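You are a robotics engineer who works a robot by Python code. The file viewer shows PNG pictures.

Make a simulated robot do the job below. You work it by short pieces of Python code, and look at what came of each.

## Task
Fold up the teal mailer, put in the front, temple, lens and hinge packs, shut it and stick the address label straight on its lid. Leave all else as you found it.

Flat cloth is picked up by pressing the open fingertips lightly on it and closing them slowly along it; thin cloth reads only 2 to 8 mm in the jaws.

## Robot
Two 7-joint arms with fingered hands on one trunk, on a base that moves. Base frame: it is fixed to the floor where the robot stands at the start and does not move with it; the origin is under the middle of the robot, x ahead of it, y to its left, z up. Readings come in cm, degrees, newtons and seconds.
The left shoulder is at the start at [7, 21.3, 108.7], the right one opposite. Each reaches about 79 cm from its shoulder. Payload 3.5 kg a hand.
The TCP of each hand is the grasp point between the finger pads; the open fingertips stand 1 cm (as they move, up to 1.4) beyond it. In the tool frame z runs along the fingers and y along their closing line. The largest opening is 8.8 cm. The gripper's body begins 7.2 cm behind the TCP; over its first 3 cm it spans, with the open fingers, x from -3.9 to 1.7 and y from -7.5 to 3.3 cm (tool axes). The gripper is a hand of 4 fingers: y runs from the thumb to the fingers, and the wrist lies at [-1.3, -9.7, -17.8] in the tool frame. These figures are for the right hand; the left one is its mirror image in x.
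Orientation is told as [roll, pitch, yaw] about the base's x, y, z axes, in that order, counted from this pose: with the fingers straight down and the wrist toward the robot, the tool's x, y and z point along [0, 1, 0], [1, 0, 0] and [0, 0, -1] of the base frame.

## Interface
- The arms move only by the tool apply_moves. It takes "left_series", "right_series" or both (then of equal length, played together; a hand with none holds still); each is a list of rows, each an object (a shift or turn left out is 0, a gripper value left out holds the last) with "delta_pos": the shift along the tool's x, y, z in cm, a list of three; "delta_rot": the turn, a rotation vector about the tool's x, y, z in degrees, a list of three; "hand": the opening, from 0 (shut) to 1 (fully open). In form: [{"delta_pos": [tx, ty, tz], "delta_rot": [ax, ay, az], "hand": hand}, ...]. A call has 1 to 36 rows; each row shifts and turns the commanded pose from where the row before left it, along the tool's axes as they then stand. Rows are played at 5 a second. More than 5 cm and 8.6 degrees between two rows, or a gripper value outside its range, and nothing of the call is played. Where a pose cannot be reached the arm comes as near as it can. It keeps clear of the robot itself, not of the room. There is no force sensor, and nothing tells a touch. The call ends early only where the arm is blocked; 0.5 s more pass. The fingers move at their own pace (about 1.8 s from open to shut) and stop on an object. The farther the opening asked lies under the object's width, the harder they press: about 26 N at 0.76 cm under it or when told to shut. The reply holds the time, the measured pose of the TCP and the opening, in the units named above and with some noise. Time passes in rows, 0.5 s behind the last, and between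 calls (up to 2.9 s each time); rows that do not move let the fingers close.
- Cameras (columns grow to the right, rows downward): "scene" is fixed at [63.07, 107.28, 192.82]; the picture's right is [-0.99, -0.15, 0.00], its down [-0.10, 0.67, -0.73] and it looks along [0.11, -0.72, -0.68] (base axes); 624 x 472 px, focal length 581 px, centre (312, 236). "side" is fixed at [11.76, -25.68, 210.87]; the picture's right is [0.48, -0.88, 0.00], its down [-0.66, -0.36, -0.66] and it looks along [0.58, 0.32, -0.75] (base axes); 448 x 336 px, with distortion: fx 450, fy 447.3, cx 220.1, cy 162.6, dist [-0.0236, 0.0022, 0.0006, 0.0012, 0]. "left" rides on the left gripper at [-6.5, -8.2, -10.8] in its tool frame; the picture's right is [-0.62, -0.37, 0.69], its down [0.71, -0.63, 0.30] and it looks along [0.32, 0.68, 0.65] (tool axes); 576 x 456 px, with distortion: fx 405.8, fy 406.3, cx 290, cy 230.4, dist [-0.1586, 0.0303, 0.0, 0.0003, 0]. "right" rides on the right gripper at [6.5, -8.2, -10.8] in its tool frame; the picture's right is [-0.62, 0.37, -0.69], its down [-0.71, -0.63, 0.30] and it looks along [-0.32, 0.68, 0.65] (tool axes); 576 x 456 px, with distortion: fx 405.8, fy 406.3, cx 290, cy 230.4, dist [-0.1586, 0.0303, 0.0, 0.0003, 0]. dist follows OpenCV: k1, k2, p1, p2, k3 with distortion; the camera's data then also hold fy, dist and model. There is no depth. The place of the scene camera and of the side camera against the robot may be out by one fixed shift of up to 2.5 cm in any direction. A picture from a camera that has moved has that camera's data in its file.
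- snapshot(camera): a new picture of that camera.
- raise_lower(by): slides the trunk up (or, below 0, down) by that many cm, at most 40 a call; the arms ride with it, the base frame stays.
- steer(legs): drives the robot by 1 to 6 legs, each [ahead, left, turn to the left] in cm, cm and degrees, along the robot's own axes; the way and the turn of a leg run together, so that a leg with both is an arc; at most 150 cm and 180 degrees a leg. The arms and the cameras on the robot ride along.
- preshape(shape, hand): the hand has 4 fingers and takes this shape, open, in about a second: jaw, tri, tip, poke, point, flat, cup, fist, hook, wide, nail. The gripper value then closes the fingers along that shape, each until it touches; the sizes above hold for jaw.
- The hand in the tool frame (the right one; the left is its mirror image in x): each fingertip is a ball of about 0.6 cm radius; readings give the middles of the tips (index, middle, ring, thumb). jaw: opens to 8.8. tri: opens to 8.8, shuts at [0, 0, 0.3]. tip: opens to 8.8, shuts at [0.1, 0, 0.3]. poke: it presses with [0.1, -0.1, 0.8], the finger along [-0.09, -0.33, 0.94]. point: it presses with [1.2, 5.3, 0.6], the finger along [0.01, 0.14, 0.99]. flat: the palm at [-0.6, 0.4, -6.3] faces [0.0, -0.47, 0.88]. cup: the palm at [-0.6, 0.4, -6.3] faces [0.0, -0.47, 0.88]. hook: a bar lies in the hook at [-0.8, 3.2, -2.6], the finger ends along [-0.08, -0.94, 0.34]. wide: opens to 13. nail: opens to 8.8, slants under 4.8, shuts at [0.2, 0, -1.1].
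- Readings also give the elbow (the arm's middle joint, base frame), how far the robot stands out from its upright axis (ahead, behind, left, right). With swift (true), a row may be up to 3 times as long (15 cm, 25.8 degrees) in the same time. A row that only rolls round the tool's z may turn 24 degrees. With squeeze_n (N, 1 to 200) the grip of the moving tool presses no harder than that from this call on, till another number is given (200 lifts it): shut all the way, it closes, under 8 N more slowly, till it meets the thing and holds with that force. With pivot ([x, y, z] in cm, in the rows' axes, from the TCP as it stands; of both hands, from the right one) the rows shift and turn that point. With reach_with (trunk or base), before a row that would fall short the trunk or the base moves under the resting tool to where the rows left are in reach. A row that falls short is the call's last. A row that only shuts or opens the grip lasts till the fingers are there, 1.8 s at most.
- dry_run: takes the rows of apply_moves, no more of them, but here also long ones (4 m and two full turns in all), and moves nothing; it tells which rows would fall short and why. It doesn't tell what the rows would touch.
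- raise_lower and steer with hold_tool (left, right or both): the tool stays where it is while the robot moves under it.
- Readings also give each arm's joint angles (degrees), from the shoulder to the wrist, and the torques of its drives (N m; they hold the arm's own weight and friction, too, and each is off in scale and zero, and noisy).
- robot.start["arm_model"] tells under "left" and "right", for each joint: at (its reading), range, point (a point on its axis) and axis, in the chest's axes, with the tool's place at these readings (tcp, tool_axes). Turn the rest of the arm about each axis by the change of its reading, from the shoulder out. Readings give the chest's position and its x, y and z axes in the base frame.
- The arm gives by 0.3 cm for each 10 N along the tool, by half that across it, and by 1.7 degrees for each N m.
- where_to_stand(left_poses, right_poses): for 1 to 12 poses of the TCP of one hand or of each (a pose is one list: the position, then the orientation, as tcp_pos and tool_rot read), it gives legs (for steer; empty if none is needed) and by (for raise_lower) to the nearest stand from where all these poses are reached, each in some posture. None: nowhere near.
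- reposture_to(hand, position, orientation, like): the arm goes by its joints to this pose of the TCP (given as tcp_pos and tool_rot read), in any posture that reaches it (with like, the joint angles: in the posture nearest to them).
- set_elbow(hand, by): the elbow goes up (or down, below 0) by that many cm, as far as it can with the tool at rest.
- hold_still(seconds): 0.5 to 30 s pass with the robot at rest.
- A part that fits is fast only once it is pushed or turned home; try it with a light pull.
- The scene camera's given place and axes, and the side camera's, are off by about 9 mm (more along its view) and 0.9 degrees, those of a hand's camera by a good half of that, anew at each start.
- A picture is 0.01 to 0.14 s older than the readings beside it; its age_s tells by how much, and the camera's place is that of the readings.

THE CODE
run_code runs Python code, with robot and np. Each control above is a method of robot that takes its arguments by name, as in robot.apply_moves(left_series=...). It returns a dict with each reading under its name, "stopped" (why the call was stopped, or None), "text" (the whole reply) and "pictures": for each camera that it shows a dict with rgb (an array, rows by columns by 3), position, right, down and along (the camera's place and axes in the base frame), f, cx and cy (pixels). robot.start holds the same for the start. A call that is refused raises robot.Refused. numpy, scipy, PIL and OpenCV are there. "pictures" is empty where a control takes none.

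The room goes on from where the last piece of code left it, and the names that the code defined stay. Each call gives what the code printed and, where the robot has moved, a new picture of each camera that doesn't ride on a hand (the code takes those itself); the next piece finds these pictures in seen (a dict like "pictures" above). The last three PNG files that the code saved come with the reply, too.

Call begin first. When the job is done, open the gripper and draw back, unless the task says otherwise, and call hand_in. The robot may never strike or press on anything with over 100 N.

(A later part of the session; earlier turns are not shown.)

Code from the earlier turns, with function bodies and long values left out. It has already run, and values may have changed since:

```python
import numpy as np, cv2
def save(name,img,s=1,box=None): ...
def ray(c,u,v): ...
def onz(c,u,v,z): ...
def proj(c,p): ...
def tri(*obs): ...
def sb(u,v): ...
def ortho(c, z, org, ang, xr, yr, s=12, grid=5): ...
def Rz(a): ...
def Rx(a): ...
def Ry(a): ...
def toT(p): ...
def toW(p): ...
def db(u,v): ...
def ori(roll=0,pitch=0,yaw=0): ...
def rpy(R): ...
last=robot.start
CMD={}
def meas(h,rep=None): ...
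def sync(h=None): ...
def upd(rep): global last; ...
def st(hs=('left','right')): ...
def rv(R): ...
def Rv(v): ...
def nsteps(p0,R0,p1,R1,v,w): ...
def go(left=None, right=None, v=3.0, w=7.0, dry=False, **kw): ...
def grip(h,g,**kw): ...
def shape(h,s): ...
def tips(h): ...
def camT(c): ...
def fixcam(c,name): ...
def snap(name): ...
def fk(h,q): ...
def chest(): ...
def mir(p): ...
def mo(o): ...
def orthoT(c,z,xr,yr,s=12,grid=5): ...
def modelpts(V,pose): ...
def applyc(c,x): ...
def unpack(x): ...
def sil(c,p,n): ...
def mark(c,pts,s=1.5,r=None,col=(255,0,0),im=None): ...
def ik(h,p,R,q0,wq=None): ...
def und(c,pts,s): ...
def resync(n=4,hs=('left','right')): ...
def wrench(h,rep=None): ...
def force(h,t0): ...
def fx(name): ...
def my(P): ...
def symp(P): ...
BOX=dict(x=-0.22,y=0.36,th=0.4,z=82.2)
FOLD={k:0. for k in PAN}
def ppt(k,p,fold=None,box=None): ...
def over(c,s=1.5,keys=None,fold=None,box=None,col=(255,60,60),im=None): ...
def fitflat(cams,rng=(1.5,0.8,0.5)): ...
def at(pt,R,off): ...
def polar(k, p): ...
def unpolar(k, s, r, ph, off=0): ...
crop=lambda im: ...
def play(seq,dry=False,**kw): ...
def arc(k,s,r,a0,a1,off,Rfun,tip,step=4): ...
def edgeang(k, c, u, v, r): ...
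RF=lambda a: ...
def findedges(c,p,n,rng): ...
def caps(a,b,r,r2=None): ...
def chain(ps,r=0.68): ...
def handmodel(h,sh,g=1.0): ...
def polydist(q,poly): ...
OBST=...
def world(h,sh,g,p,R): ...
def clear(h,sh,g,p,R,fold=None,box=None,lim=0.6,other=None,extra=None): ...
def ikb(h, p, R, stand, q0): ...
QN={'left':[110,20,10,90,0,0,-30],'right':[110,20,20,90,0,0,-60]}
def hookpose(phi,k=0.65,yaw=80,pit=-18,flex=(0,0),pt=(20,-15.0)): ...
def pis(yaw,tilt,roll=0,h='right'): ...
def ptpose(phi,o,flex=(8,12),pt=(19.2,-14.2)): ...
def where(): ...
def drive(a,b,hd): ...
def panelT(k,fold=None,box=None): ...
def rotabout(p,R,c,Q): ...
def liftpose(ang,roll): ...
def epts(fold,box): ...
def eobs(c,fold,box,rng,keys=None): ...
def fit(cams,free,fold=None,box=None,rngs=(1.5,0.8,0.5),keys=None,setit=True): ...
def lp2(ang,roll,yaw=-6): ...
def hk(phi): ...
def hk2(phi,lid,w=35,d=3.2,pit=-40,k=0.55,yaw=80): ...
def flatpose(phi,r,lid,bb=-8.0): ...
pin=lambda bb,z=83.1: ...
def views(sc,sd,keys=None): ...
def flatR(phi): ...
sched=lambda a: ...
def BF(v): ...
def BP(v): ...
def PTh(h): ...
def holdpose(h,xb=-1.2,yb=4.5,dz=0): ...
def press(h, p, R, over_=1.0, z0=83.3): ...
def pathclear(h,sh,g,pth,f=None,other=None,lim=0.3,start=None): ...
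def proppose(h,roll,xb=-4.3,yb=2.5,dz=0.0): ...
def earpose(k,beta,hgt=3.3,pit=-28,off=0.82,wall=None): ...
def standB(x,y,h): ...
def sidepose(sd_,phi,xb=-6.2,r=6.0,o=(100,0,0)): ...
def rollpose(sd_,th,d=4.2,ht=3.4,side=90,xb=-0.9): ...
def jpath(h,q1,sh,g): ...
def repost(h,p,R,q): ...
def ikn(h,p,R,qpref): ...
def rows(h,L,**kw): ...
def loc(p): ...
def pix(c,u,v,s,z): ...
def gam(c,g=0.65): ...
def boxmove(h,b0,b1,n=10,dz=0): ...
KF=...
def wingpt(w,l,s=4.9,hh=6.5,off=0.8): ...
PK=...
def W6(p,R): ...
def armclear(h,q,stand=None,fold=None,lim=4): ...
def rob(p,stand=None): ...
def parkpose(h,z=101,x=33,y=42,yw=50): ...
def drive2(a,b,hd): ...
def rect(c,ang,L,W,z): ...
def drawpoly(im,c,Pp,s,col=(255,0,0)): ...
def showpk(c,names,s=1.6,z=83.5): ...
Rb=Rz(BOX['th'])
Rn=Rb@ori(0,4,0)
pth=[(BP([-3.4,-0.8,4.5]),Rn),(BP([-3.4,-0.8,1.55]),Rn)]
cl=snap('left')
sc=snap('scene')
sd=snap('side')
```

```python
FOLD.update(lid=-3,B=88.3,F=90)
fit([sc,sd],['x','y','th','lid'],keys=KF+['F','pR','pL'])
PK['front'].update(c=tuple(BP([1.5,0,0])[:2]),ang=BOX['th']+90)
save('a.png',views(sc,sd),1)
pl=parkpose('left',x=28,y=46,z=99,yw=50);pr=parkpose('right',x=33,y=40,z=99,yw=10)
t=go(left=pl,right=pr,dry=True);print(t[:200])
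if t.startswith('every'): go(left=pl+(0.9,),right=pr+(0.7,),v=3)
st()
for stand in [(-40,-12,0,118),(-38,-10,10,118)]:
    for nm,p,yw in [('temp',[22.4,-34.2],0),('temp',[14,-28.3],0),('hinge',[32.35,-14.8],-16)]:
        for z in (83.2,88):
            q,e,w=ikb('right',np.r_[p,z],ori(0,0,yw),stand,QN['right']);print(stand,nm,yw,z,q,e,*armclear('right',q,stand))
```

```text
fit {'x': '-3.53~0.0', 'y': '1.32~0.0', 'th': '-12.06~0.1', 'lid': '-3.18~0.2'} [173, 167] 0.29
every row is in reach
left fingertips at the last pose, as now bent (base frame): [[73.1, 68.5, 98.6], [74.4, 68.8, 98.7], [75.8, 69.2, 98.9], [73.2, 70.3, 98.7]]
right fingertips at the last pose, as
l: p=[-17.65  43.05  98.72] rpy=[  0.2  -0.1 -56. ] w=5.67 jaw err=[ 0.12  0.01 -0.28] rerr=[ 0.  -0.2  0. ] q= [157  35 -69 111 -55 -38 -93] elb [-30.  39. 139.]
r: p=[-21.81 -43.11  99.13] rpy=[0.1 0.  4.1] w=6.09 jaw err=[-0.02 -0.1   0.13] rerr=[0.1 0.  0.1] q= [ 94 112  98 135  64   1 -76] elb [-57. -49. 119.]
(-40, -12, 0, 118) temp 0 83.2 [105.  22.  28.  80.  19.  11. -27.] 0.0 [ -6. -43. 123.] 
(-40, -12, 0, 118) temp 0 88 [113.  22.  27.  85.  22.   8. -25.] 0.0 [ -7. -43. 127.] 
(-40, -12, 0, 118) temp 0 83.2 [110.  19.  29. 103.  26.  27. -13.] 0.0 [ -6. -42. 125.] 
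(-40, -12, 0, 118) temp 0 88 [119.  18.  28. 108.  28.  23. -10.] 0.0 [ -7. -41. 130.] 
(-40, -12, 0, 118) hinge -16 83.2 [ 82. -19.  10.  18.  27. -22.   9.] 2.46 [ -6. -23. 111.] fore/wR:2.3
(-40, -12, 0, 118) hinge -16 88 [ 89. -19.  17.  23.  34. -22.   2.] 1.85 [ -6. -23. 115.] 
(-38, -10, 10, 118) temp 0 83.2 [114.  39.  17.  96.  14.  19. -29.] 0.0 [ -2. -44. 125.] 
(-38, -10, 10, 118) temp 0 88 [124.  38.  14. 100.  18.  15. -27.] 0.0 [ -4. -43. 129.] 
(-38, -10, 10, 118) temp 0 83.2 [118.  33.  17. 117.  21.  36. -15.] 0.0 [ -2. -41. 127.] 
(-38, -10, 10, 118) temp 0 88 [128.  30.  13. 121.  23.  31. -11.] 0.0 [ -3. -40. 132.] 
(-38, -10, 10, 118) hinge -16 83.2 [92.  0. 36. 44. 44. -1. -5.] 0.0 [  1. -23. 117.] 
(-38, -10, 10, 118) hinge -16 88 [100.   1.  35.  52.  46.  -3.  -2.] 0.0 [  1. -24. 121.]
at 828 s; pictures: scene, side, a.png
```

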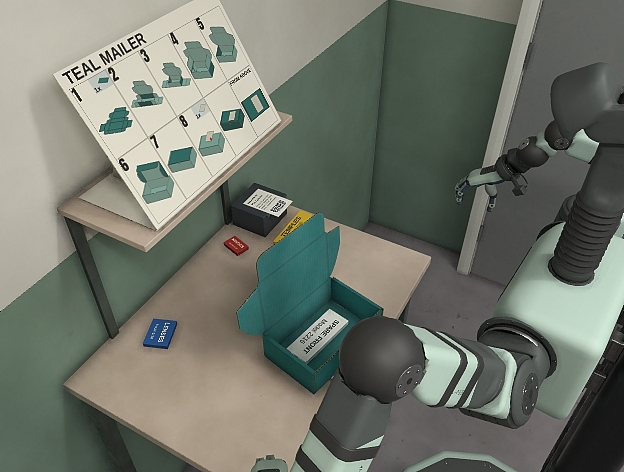

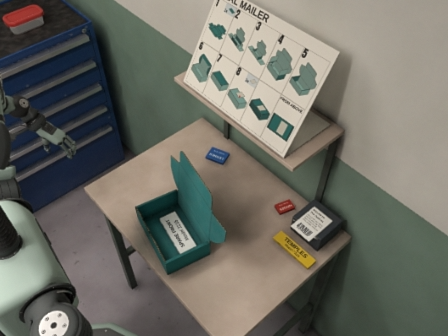

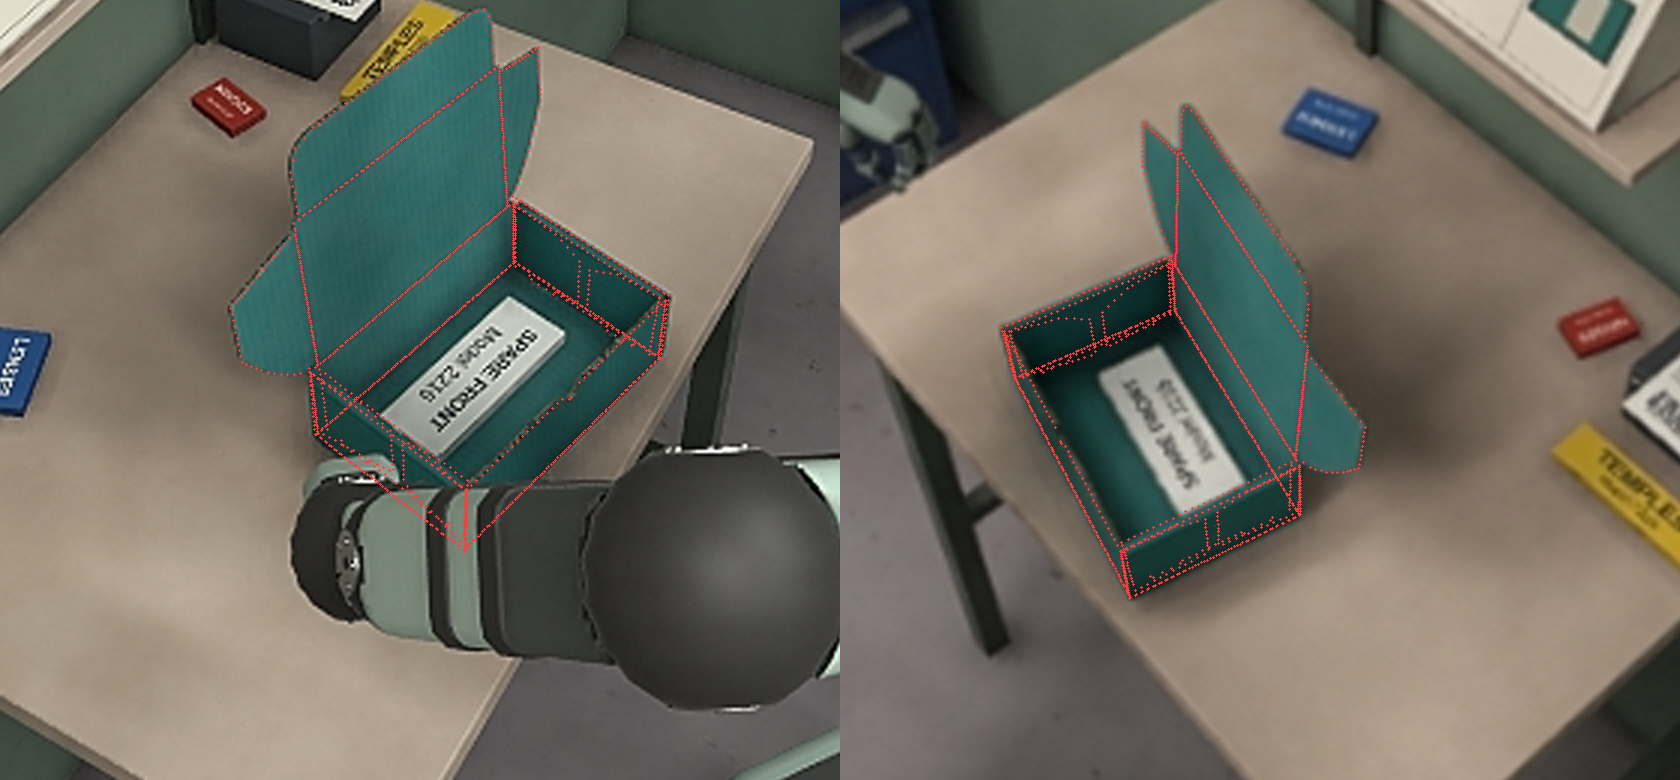

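```python
drive2(-42,-10,3)
R=ori(0,0,0)
pth=[(np.array([4,-38,94.]),R),(np.array([14,-35,90.]),R)]
t=go(right=pth,dry=True);print(t[:100])
if t.startswith('every'): go(right=pth,v=2.5)
st();cr=snap('right');sc=snap('scene'); sd=snap('side')
save('a.png',showpk(cr,['temples','hinges']),1)
save('b.png',np.hstack([cv2.resize(sc['rgb'][170:260,215:325],None,fx=8,fy=8,interpolation=cv2.INTER_CUBIC),cv2.resize(sd['rgb'][190:280,262:362],None,fx=8,fy=8,interpolation=cv2.INTER_CUBIC)]),1)
```

```text
None
stand [-42.7 -10.2   3.3]
every row is in reach
right fingertips at the last pose, as now bent (base frame): [[79.6, -15.5, 89
l: p=[-16.81  37.77  98.78] rpy=[  0.1  -0.1 -46.7] w=8.08 jaw err=[0.09 0.12 0.03] rerr=[-0.1 -0.1  0. ] q= [157  35 -70 111 -55 -38 -94] elb [-28.  31. 139.]
r: p=[ 14.1  -35.    89.83] rpy=[0.1 0.4 0.2] w=6.11 jaw err=[ 0.1  -0.   -0.17] rerr=[0.1 0.4 0.2] q= [ 83  58  89 101  55  30 -53] elb [-15. -53. 117.]
at 834 s; pictures: scene, side, a.png, b.png
```

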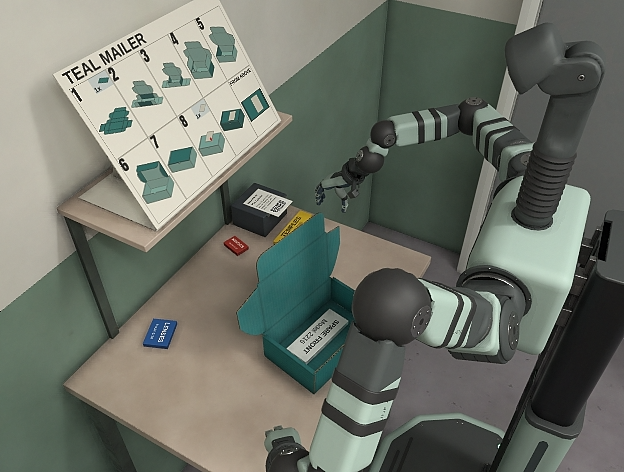

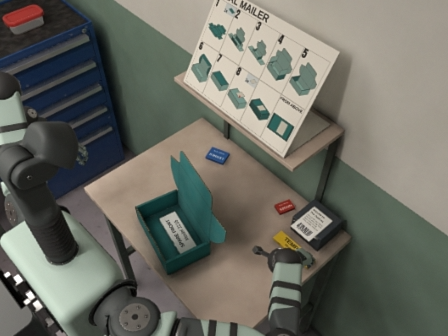

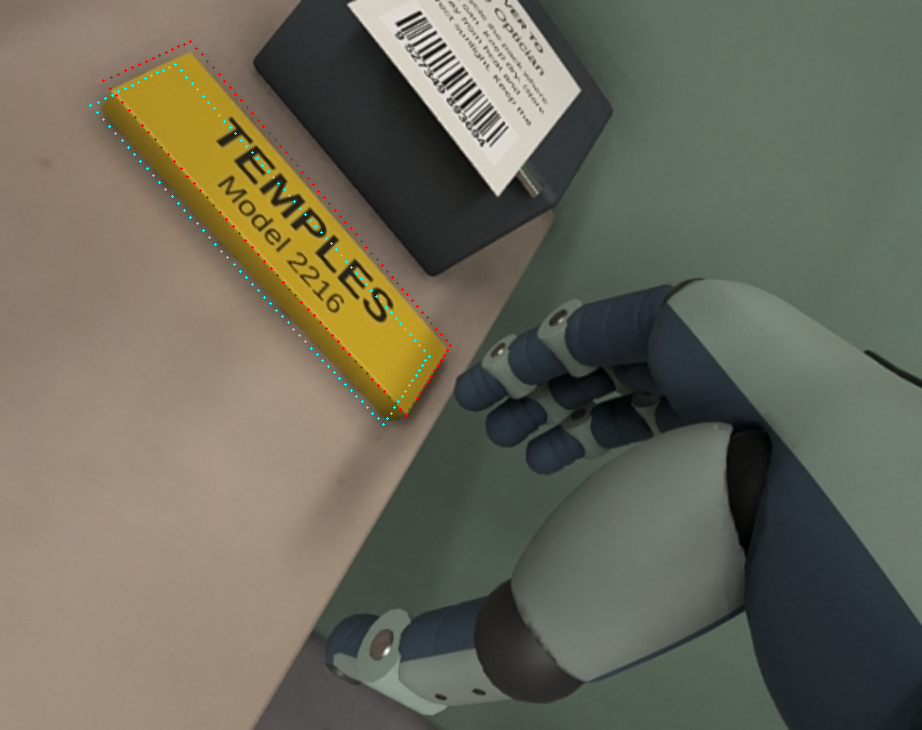

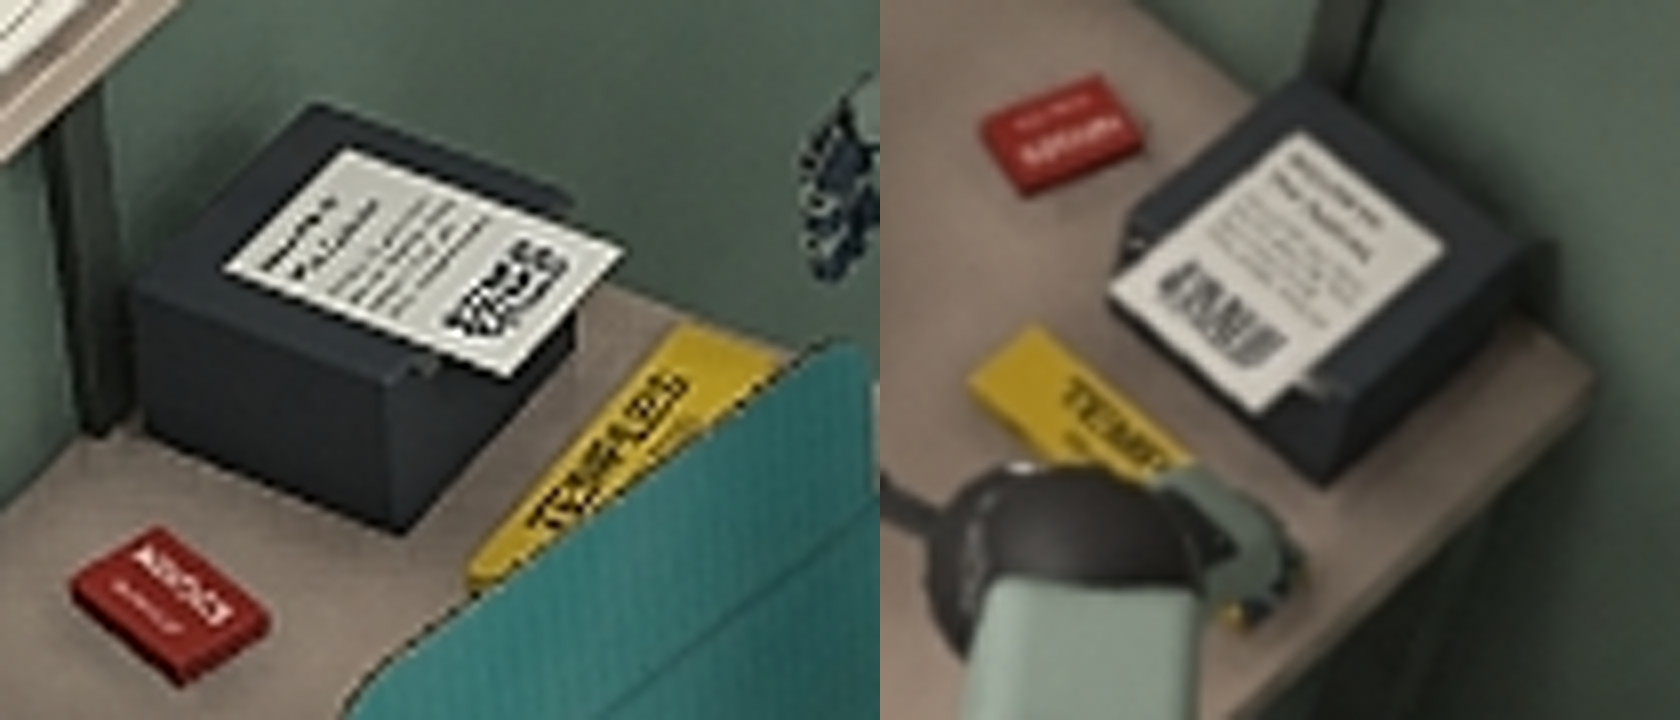

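```python
S_=lambda x,y:(sc,215+(x+.5)/8-.5,170+(y+.5)/8-.5)
D_=lambda x,y:(sd,262+(x-880+.5)/8-.5,190+(y+.5)/8-.5)
H_=lambda x,y:(cr,(x+.5)/1.6-.5,(y+.5)/1.6-.5)
print('label FR',tri(S_(627,250),D_(1258,416),H_(499,196)))
print('label FL',tri(S_(509,379),D_(1106,293),H_(347,5)))
print('label BR',tri(S_(346,148),D_(1449,246),H_(581,90)))
print('label BL',tri(S_(220,269),D_(1298,130)))
print('disp FR foot',tri(S_(577,348),D_(1325,492),H_(432,277)),'FL foot',tri(S_(400,535),H_(252,65)))
print('disp FR top',tri(S_(572,193),D_(1352,392),H_(551,205)),'BR top',tri(S_(315,103),D_(1530,250),H_(613,112)))
print('temples BR',tri(S_(684,324),H_(447,347)),'BL',tri(S_(466,572),D_(1033,325),H_(191,54)),'FL',tri(D_(966,380),H_(109,90)))
for u in [(447,347),(404,412),(191,54),(109,90)]: print(onz(*H_(*u),83.4).round(2))
```

```text
label FR (array([ 24.63, -31.81,  89.46]), [0.14, 0.11, 0.08])
label FL (array([ 24.49, -24.08,  89.39]), [0.07, 0.02, 0.09])
label BR (array([ 36.28, -31.7 ,  89.46]), [0.15, 0.18, 0.06])
label BL (array([ 36.17, -23.88,  89.49]), [0.04, 0.04])
disp FR foot (array([ 28.17, -33.85,  81.97]), [0.14, 0.15, 0.02]) FL foot (array([ 27.99, -22.08,  82.04]), [0.08, 0.08])
disp FR top (array([ 28.09, -33.67,  89.24]), [0.17, 0.35, 0.22]) BR top (array([ 38.97, -33.81,  89.09]), [0.11, 0.08, 0.03])
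temples BR (array([ 24.69, -35.84,  83.09]), [0.06, 0.06]) BL (array([ 24.59, -20.95,  82.95]), [0.06, 0.07, 0.06]) FL (array([ 20.64, -20.93,  82.93]), [0.02, 0.02])
[ 24.44 -35.74  83.4 ]
[ 20.49 -35.73  83.4 ]
[ 24.15 -21.19  83.4 ]
[ 20.26 -21.14  83.4 ]
at 834 s; pictures: none, as the robot has not moved
```

```python
OBST['label']=((24.5,-31.85,89.35),(36.3,-23.9,89.55));OBST['disp']=((28.0,-33.9,82),(39,-22.0,89.3));OBST.pop('temples',None)
PK['temples'].update(c=(22.65,-28.4),ang=90.2,L=14.9,W=4.0,z=83.05)
pg=np.array([22.6,-34.6,83.1])
pth=[(np.array([22.4,-35.5,87.]),R,0.62),(pg+[0,0,1.4],R,0.62)]
print(pathclear('right','jaw',0.62,pth+[(pg,R)],lim=1.0))
go(right=pth,v=1.5);e=meas('right')[0]-CMD['right'][0];print(e)
cr=snap('right');save('a.png',showpk(cr,['temples']),1)
go(right=(pg-e*[1,1,1],R),v=0.5)
grip('right',0.2,squeeze_n=12);upd(robot.hold_still(seconds=0.5));st()
p_=CMD['right'][0]
go(right=(p_+[-8.5,2.0,0.1],R),v=0.6);st()
grip('right',0.68)
go(right=(CMD['right'][0]+[0,0,5],R),v=1.2)
cr=snap('right');sd=snap('side');save('b.png',cr['rgb'],1.6)
```

```text
['[2:1.0] middle/table:-0.0 index/table:0.1 thumb/table:0.1 ring/table:0.3']
[-0.07  0.07 -0.22]
l: p=[-16.82  37.79  98.77] rpy=[  0.1  -0.1 -46.7] w=8.08 jaw err=[0.09 0.14 0.02] rerr=[-0.1 -0.1  0. ] q= [156  36 -70 112 -55 -38 -94] elb [-28.  31. 140.]
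r: p=[ 22.71 -34.63  83.21] rpy=[0.1 0.3 0.2] w=3.38 jaw err=[ 0.03  0.04 -0.11] rerr=[0.1 0.3 0.2] q= [ 77  42  85  68  40  21 -68] elb [-10. -47. 113.]
l: p=[-16.83  37.79  98.77] rpy=[  0.1  -0.1 -46.7] w=8.08 jaw err=[0.08 0.14 0.02] rerr=[-0.1 -0.1  0. ] q= [156  36 -69 111 -55 -38 -94] elb [-28.  32. 139.]
r: p=[ 14.14 -32.63  83.49] rpy=[0.1 0.3 0.1] w=3.38 jaw err=[-0.03  0.04  0.07] rerr=[0.1 0.3 0.1] q= [ 75  53  86  96  44  35 -57] elb [-14. -52. 114.]
at 845 s; pictures: scene, side, a.png, b.png
```

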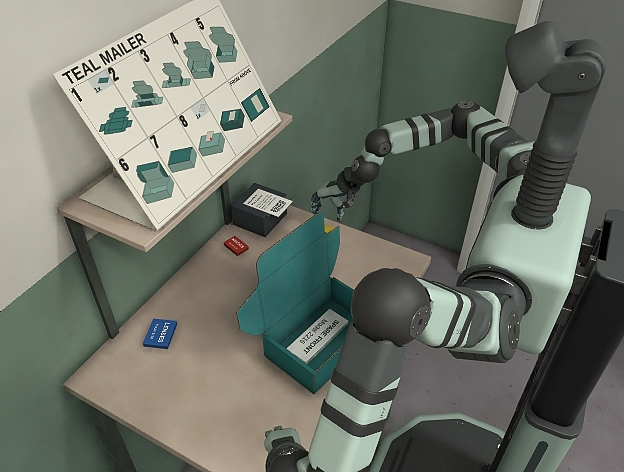

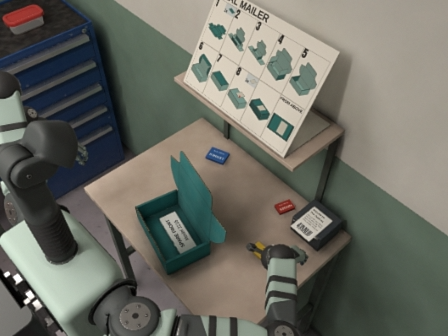

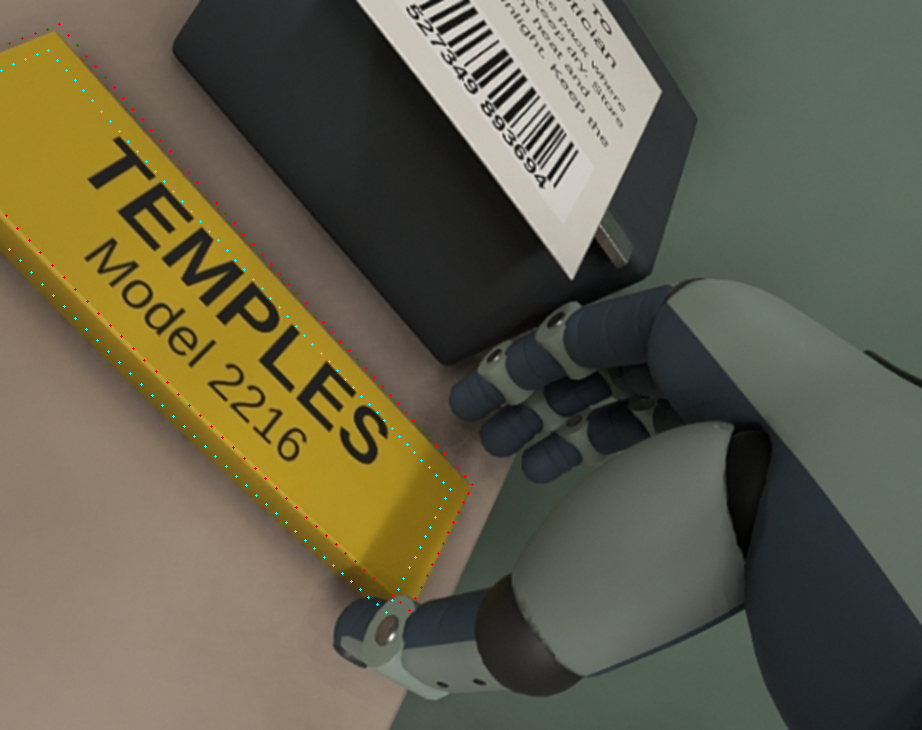

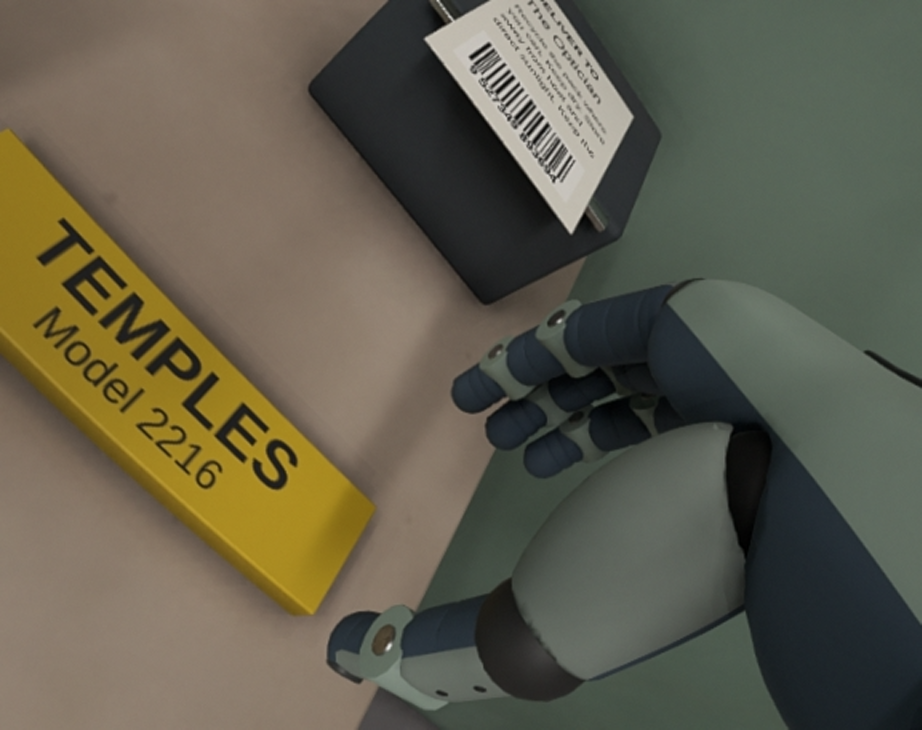

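```python
BR,FR,BL=[onz(*H_(*u),83.05) for u in [(375,507),(313,613),(9,128)]];print(BR,FR,BL)
d=(BL-BR)[:2];d/=np.linalg.norm(d);ang=np.degrees(np.arctan2(d[1],d[0]));c=(BR+FR)[:2]/2+d*7.4;print(ang,c)
PK['temples'].update(c=tuple(c),ang=ang)
R=ori(0,0,ang-90);pg=np.r_[c+d*0.2,83.1]
pth=[(pg+[0,0,4],R,0.64),(pg+[0,0,1.3],R,0.64)]
print(pathclear('right','jaw',0.64,pth+[(pg,R)],lim=3.0))
```

```text
[ 16.16 -33.9   83.05] [ 12.27 -33.97  83.05] [ 16.03 -18.96  83.05]
90.49302103184485 [ 14.15 -26.53]
['[0:0.8] cam/wR:2.1', '[0:1.0] cam/wR:0.9', '[1:0.5] cam/wR:1.0 middle/table:2.6 index/table:2.7 thumb/table:2.8 ring/table:2.9', '[1:1.0] cam/wR:1.1 middle/table:1.3 index/table:1.4 thumb/table:1.4 ring/table:1.6', '[2:1.0] middle/table:-0.0 index/table:0.1 thumb/table:0.1 ring/table:0.3 cam/wR:1.2']
at 845 s; pictures: none, as the robot has not moved
```

```python
pg=np.r_[c-d*0.1,83.1]
pth=[(pg+[0.5,-1.5,3],R,0.64),(pg+[0,0,1.3],R,0.64)]
go(right=pth,v=1.5);e=meas('right')[0]-CMD['right'][0];print(e)
go(right=(pg-e,R),v=0.5)
grip('right',0.15,squeeze_n=12);upd(robot.hold_still(seconds=0.5));st()
go(right=[(pg+[0,-1,1.5],R),(pg+[-1,-7,4],R)],v=0.8)
cr=snap('right');save('a.png',cr['rgb'],1.6)
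pth=[(np.array([2,-35,91.]),R)]
print(pathclear('right','jaw',0.45,pth,lim=3.0))
go(right=pth,v=2);st()
```

```text
[-0.05 -0.13 -0.1 ]
l: p=[-16.82  37.81  98.76] rpy=[  0.1  -0.1 -46.7] w=8.08 jaw err=[0.08 0.16 0.01] rerr=[-0.1 -0.1  0. ] q= [156  36 -69 111 -55 -38 -94] elb [-28.  31. 139.]
r: p=[ 14.2  -26.56  83.06] rpy=[0.1 0.4 0.2] w=3.27 jaw err=[-0.   -0.06 -0.14] rerr=[ 0.1  0.4 -0.3] q= [ 75  43  85  95  48  40 -49] elb [-11. -48. 113.]
[]
l: p=[-16.85  37.75  98.79] rpy=[  0.1  -0.1 -46.7] w=8.08 jaw err=[0.05 0.09 0.04] rerr=[-0.1 -0.1  0. ] q= [156  36 -69 111 -55 -38 -93] elb [-28.  31. 139.]
r: p=[  1.96 -35.09  90.95] rpy=[0.1 0.1 0.5] w=3.24 jaw err=[-0.04 -0.09 -0.05] rerr=[0.1 0.1 0. ] q= [ 86  72  85 131  63  38 -37] elb [-21. -57. 118.]
at 854 s; pictures: scene, side, a.png
```

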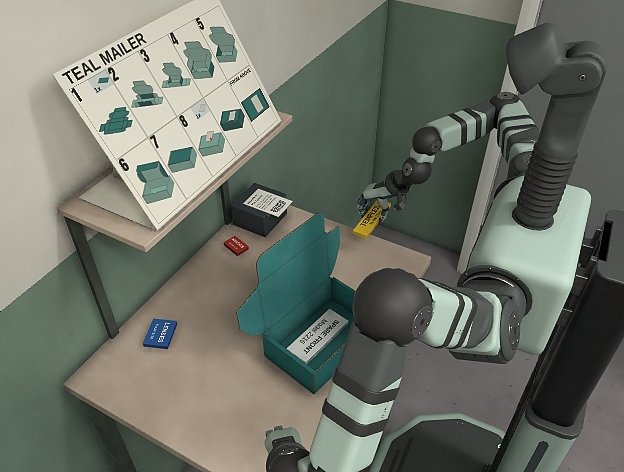

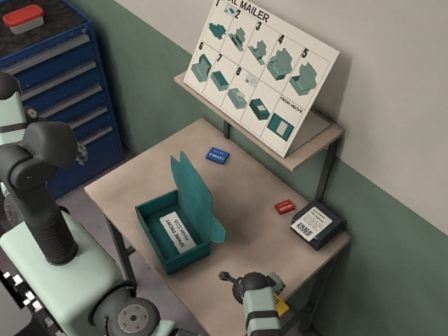

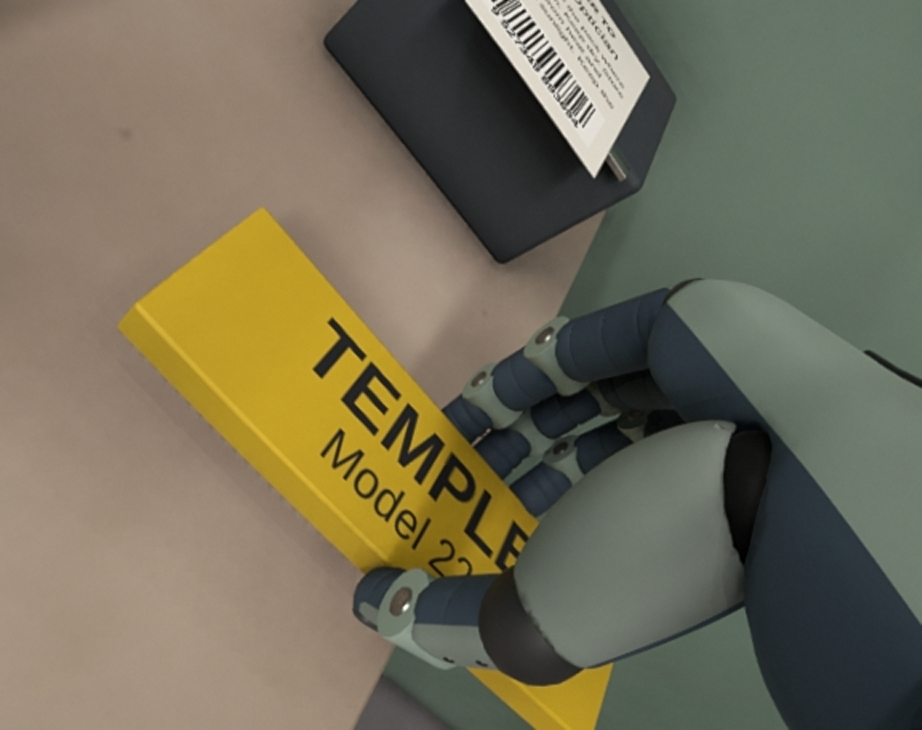

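```python
drive2(-49,3,-5)
cr=snap('right');pt,Rt=meas('right')
sc=snap('scene'); sd=snap('side');fit([sc,sd],['x','y','th'],keys=KF+['F','pR','pL'])
Rb=Rz(BOX['th'])
pth=[(BP([-2,-24,12]),Rb@ori(0,0,5)),(BP([0,-10,12]),Rb@ori()),(BP([1.6,0,11]),Rb@ori()),(BP([1.7,0,6]),Rb@ori())]
print(pathclear('right','jaw',0.45,pth,lim=1.5));t=go(right=pth,dry=True);print(t[:100])
if t.startswith('every'): go(right=pth,v=2,w=5)
st()
cr=snap('right');sc=snap('scene'); sd=snap('side')
PK['front'].update(c=tuple(BP([1.5,0,0])[:2]),ang=BOX['th']+90,z=83.7)
save('a.png',showpk(cr,['front']),1);save('b.png',views(sc,sd,['base']),1)
```

```text
None
stand [-48.9   2.9  -4.4]
fit {'x': '-3.52~0.0', 'y': '1.40~0.0', 'th': '-12.16~0.1'} [172, 162] 0.28
[]
every row is in reach
right fingertips at the last pose, as now bent (base frame): [[75.7, 23.8, 87.
l: p=[-16.64  46.74  98.87] rpy=[  0.2  -0.1 -54.8] w=8.08 jaw err=[-0.06 -0.04  0.13] rerr=[-0.1  0.1 -0. ] q= [156  35 -69 112 -55 -38 -94] elb [-29.  42. 140.]
r: p=[-1.52  1.08 88.28] rpy=[ -0.3  -0.2 -12.4] w=3.34 jaw err=[0.34 0.04 0.08] rerr=[-0.3 -0.1 -0.2] q= [108  -9  54 100  66  22  27] elb [-15. -14. 127.]
at 862 s; pictures: scene, side, a.png, b.png
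```

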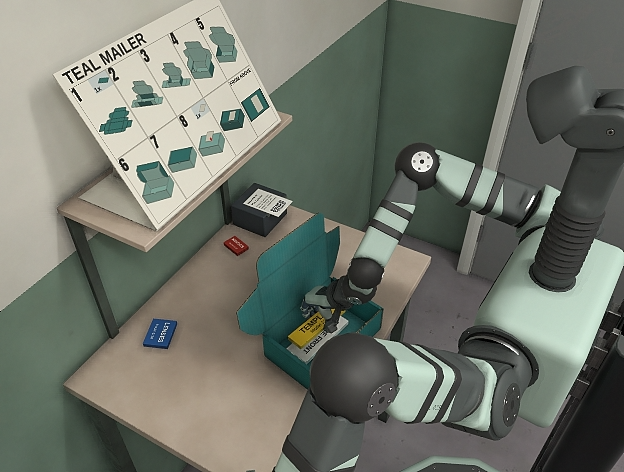

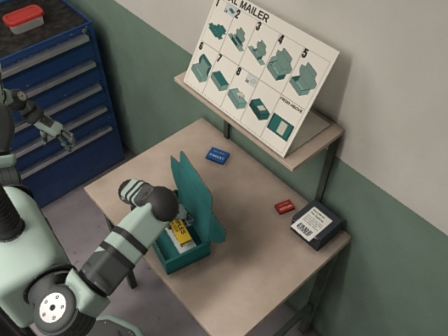

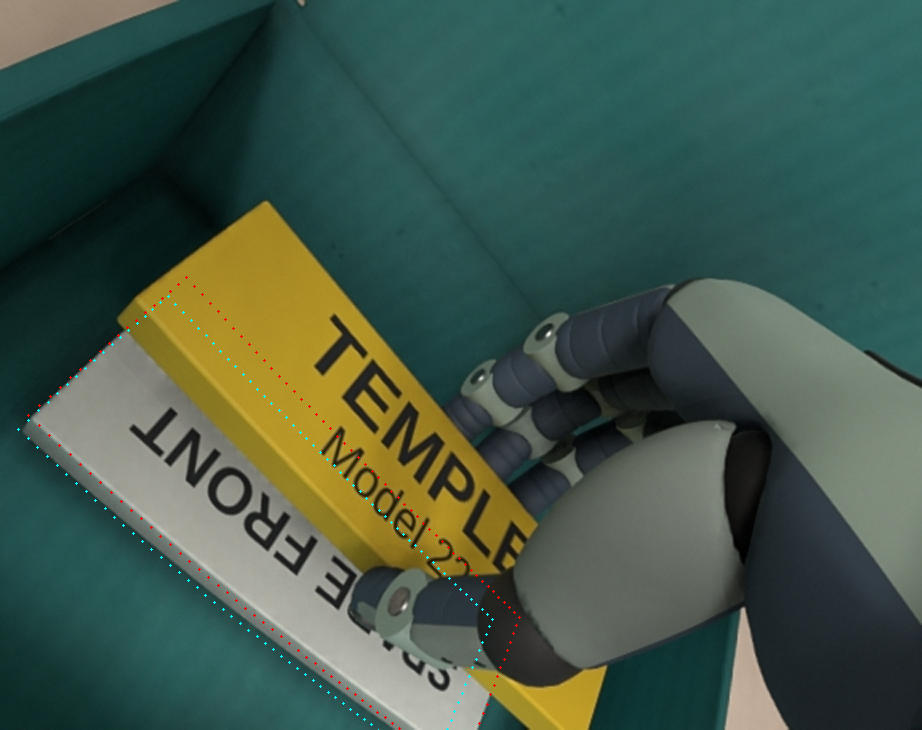

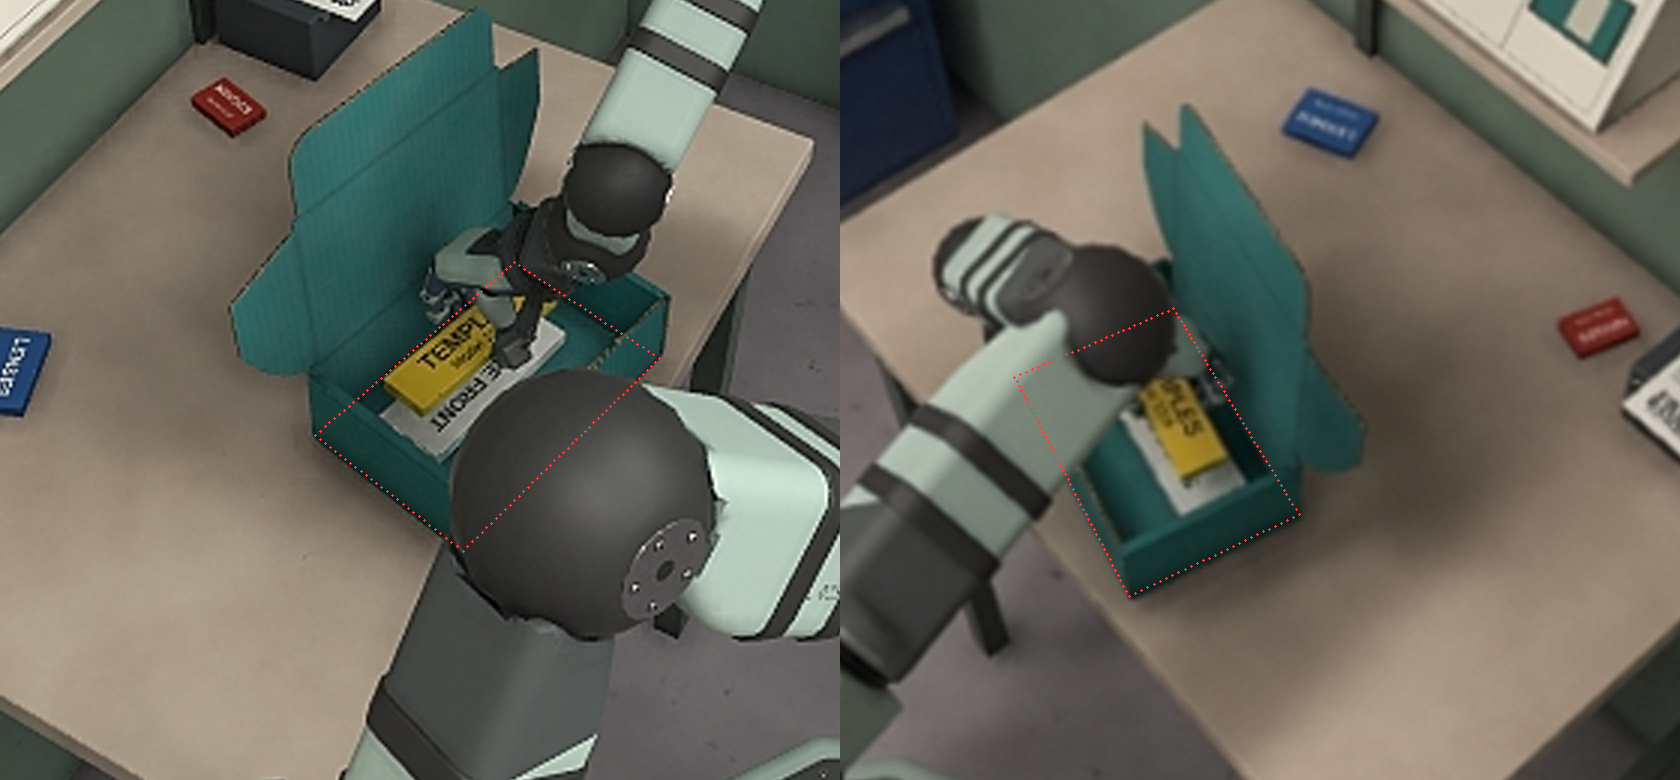

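```python
go(right=(BP([1.4,0,3.3]),Rb@ori()),v=1.0)
go(right=(BP([1.4,0,2.42]),Rb@ori()),v=0.3);st()
grip('right',0.62);upd(robot.hold_still(seconds=0.4))
go(right=(BP([1.2,0,8]),Rb@ori()),v=1.2)
cr=snap('right')
go(right=[(BP([0,-3,13]),Rb@ori()),(BP([-5,-25,15]),Rb@ori(0,0,15))],v=2.5)
sc=snap('scene'); sd=snap('side');fit([sc,sd],['x','y','th'],keys=KF+['F','pR','pL'])
PK['temples'].update(c=tuple(BP([1.6,0,0])[:2]),ang=BOX['th']+90,z=84.65,z0=83.7)
save('a.png',showpk(cr,['front','temples']),1);save('b.png',views(sc,sd,['base']),1);st()
```

```text
l: p=[-16.69  46.72  98.89] rpy=[  0.3  -0.1 -54.8] w=8.08 jaw err=[-0.11 -0.06  0.15] rerr=[0. 0. 0.] q= [156  35 -70 112 -55 -38 -94] elb [-29.  42. 140.]
r: p=[-2.15  1.17 84.75] rpy=[ -0.3  -0.2 -12.4] w=3.33 jaw err=[0.01 0.06 0.13] rerr=[-0.3 -0.1 -0.2] q= [103 -11  51  98  63  26  27] elb [-15. -13. 124.]
Traceback (most recent call last):
  File "code133", line 3, in <module>
    grip('right',0.62);upd(robot.hold_still(seconds=0.4))
                           ~~~~~~~~~~~~~~~~^^^^^^^^^^^^^
Refused: 0.4 is not a number from 0.5 to 30
at 865 s; pictures: scene, side
```

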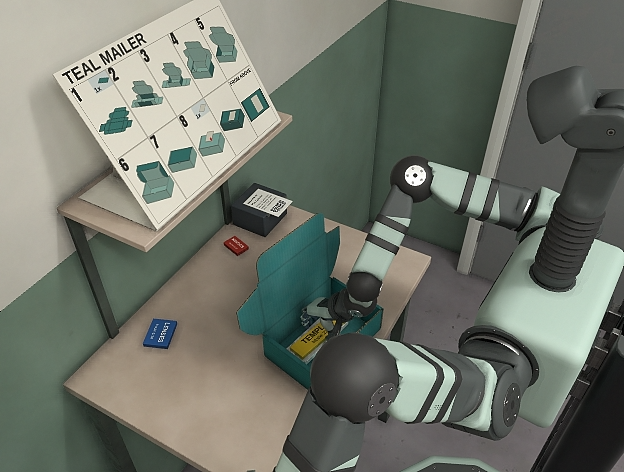

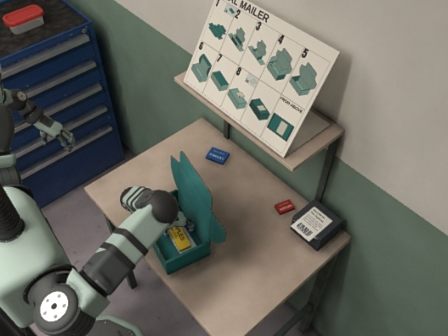

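```python
go(right=(BP([1.2,0,8]),Rb@ori()),v=1.2)
cr=snap('right')
go(right=[(BP([0,-3,13]),Rb@ori()),(BP([-5,-25,15]),Rb@ori(0,0,15))],v=2.5)
sc=snap('scene'); sd=snap('side');fit([sc,sd],['x','y','th'],keys=KF+['F','pR','pL'])
PK['temples'].update(c=tuple(BP([1.5,0,0])[:2]),ang=BOX['th']+90,z=84.65,z0=83.7)
save('a.png',showpk(cr,['front','temples']),1);save('b.png',views(sc,sd,['base']),1);st()
for stand in [(-34,10,-20,118),(-34,10,-15,114)]:
    for nm,p,yw in [('lens',[30.4,18.4],22),('lens',[30.4,18.4],-68)]:
        for z in (83.2,87):
            q,e,w=ikb('left',np.r_[p,z],ori(0,0,yw),stand,QN['left']);print(stand,nm,yw,z,q,e,*armclear('left',q,stand),clear('left','jaw',0.9,np.r_[p,z],ori(0,0,yw),lim=0.05))
```

```text
['right hand out of reach, approached as far as the arm can: row 10 (row 10: joint 4 at its end (1 is at the shoulder); short by 0.5 cm and 0.0 degrees)', "right joints allow a turn about the tool's z of: [200.0, -190.0]"]
l: p=[-16.68  46.74  98.86] rpy=[  0.3  -0.1 -54.8] w=8.08 jaw err=[-0.1  -0.05  0.12] rerr=[0. 0. 0.] q= [157  35 -70 112 -55 -38 -94] elb [-29.  42. 139.]
r: p=[-10.48 -15.53  96.56] rpy=[ 0.  -0.4 -2. ] w=5.53 jaw err=[0. 0. 0.] rerr=[0. 0. 0.] q= [125  34  55 144  67  31  12] elb [-23. -35. 132.]
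Traceback (most recent call last):
  File "code134", line 3, in <module>
    go(right=[(BP([0,-3,13]),Rb@ori()),(BP([-5,-25,15]),Rb@ori(0,0,15))],v=2.5)
    ~~^^^^^^^^^^^^^^^^^^^^^^^^^^^^^^^^^^^^^^^^^^^^^^^^^^^^^^^^^^^^^^^^^^^^^^^^^
  File "code6", line 51, in go
    return play(seq,dry=dry,**kw)
  File "code28", line 23, in play
    st();raise RuntimeError('stopped')
         ^^^^^^^^^^^^^^^^^^^^^^^^^^^^^
RuntimeError: stopped
at 870 s; pictures: scene, side
```

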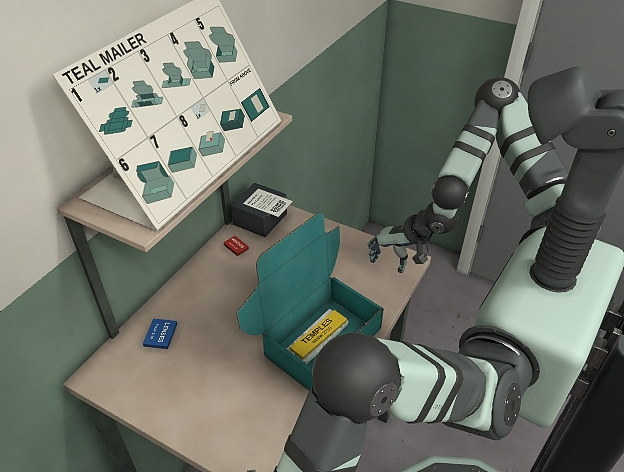

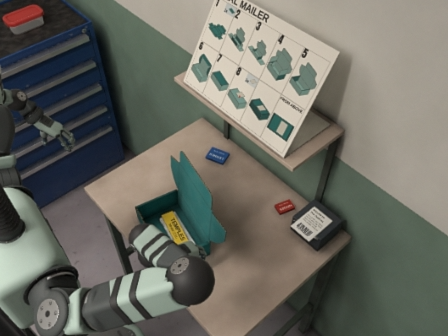

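```python
pr=parkpose('right',x=32,y=46,z=99,yw=50)
pth=[(np.array([-7,-27,97.]),ori(0,0,30)),pr]
t=go(right=pth,dry=True);print(t[:100],pathclear('right','jaw',0.62,pth,lim=2))
if t.startswith('every'): go(right=pth,v=2.5)
sc=snap('scene'); sd=snap('side');fit([sc,sd],['x','y','th'],keys=KF+['F','pR','pL'])
PK['temples'].update(c=tuple(BP([1.5,0,0])[:2]),ang=BOX['th']+90,z=84.65,z0=83.7)
save('a.png',showpk(cr,['front','temples']),1);st()
for stand in [(-34,10,-20,118),(-34,10,-15,114)]:
    for nm,p,yw in [('lens',[30.4,18.4],22),('lens',[30.4,18.4],-68)]:
        for z in (83.2,87):
            q,e,w=ikb('left',np.r_[p,z],ori(0,0,yw),stand,QN['left']);print(stand,nm,yw,z,q,e,*armclear('left',q,stand),clear('left','jaw',0.9,np.r_[p,z],ori(0,0,yw),lim=0.05))
```

```text
every row is in reach
right fingertips at the last pose, as now bent (base frame): [[42.7, -10.5, 98 []
fit {'x': '-3.53~0.0', 'y': '1.39~0.0', 'th': '-12.14~0.1'} [171, 179] 0.33
l: p=[-16.66  46.7   98.86] rpy=[  0.1   0.  -54.7] w=8.08 jaw err=[-0.08 -0.08  0.12] rerr=[-0.   0.2  0.1] q= [156  36 -69 111 -55 -38 -93] elb [-29.  42. 140.]
r: p=[-20.68 -45.23  99.03] rpy=[ 0.4  0.4 45.5] w=5.53 jaw err=[-0.16  0.16  0.03] rerr=[-0.   0.6 -0.1] q= [ 118  105   81  103   85  -26 -136] elb [-50. -48. 116.]
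(-34, 10, -20, 118) lens 22 83.2 [110.  13.  18.  87.  39.  12.  25.] 0.0 [  8.  23. 125.] fore/shelf:2.7 
(-34, 10, -20, 118) lens 22 87 [116.  13.  16.  91.  39.   9.  26.] 0.0 [  7.  24. 128.] fore/shelf:1.7 
(-34, 10, -20, 118) lens -68 83.2 [106.  30.   3.  71. -27. -21. -64.] 0.0 [  8.  33. 122.] fore/shelf:3.5 
(-34, 10, -20, 118) lens -68 87 [113.  30.   1.  76. -25. -23. -64.] 0.0 [  8.  33. 125.] fore/shelf:2.0 
(-34, 10, -15, 114) lens 22 83.2 [114.   7.  20.  86.  40.   6.  24.] 0.0 [  6.  24. 124.]  
(-34, 10, -15, 114) lens 22 87 [120.   7.  19.  89.  40.   2.  24.] 0.0 [  5.  24. 126.] fore/shelf:3.4 
(-34, 10, -15, 114) lens -68 83.2 [110.  24.   6.  70. -25. -26. -62.] 0.0 [  7.  33. 121.]  
(-34, 10, -15, 114) lens -68 87 [116.  25.   5.  74. -23. -28. -61.] 0.0 [  6.  34. 123.] fore/shelf:3.6
at 874 s; pictures: scene, side, a.png
```

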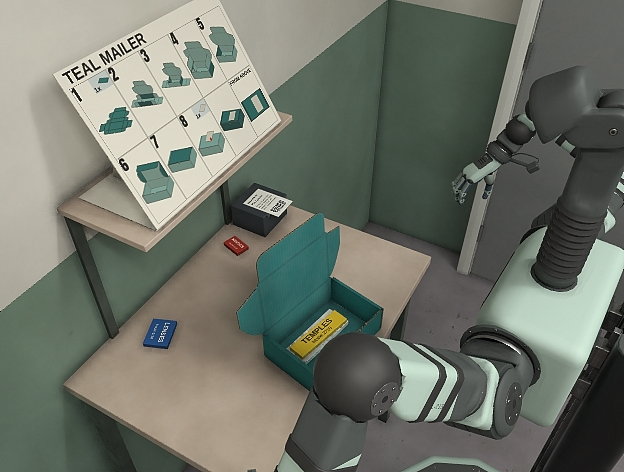

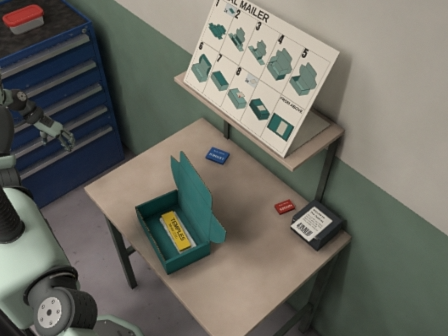

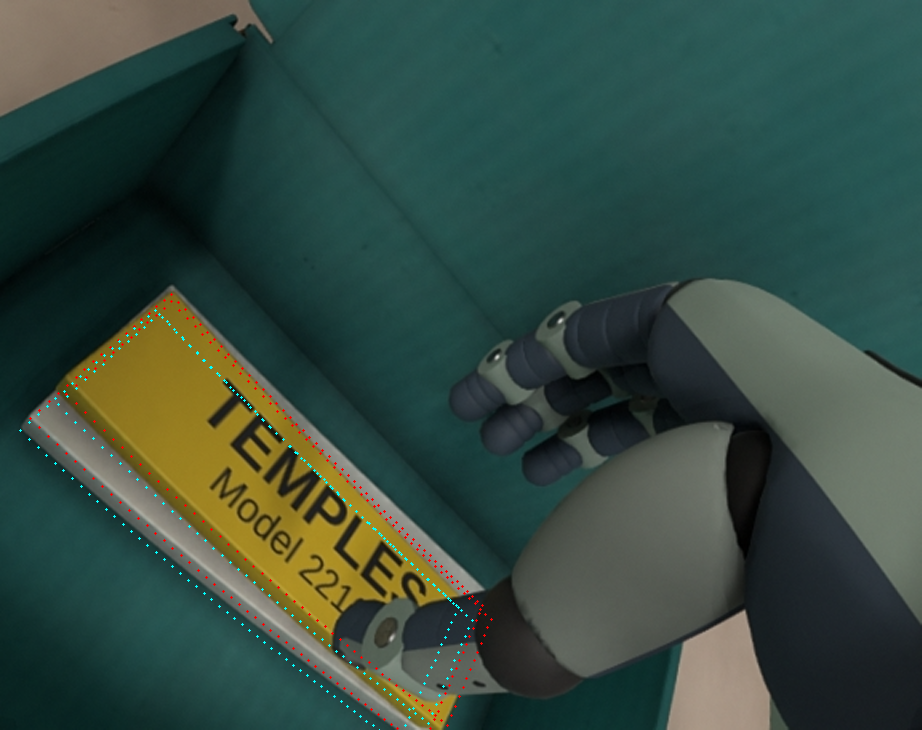

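```python
drive2(-37,11,-15)
upd(robot.raise_lower(by=-4));sync();st()
R=ori(0,0,22)
pth=[(np.array([16,35,90.]),ori(0,0,-30)),(np.array([25,28,88.]),ori(0,0,5))]
t=go(left=pth,dry=True);print(t[:100],pathclear('left','jaw',0.9,pth+[(np.array([30.4,18.4,86.5]),R)],lim=2))
if t.startswith('every'): go(left=pth,v=2.5)
st();print(armclear('left',np.array(last['left_joint angles']),lim=8))
cl=snap('left');save('a.png',showpk(cl,['lens'],z=83.2),1)
```

```text
None
stand [-36.8  10.9 -15.5]
l: p=[ 2.62 48.   94.88] rpy=[  0.1   0.1 -65.4] w=8.08 jaw err=[0. 0. 0.] rerr=[0. 0. 0.] q= [156  36 -69 111 -55 -38 -94] elb [-10.  46. 135.]
r: p=[-18.26 -41.68  95.07] rpy=[ 0.3  0.2 34.8] w=5.53 jaw err=[0. 0. 0.] rerr=[0. 0. 0.] q= [ 118  105   80  103   85  -25 -137] elb [-47. -39. 113.]
every row is in reach
left fingertips at the last pose, as now bent (base frame): [[112.4, 38.8, 87. []
l: p=[25.09 27.79 87.87] rpy=[-0.  -0.1  4.9] w=8.08 jaw err=[ 0.09 -0.21 -0.13] rerr=[ 0.  -0.1 -0.1] q= [129   5 -13 104  -1  12  11] elb [  0.  26. 131.]
r: p=[-18.27 -41.68  95.08] rpy=[ 0.3  0.2 34.8] w=5.53 jaw err=[-0.    0.01  0.01] rerr=[0. 0. 0.] q= [ 118  105   81  103   85  -25 -136] elb [-48. -38. 112.]
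(array([ -0.,  26., 131.]), 'fore/shelf:6.2')
at 881 s; pictures: scene, side, a.png
```

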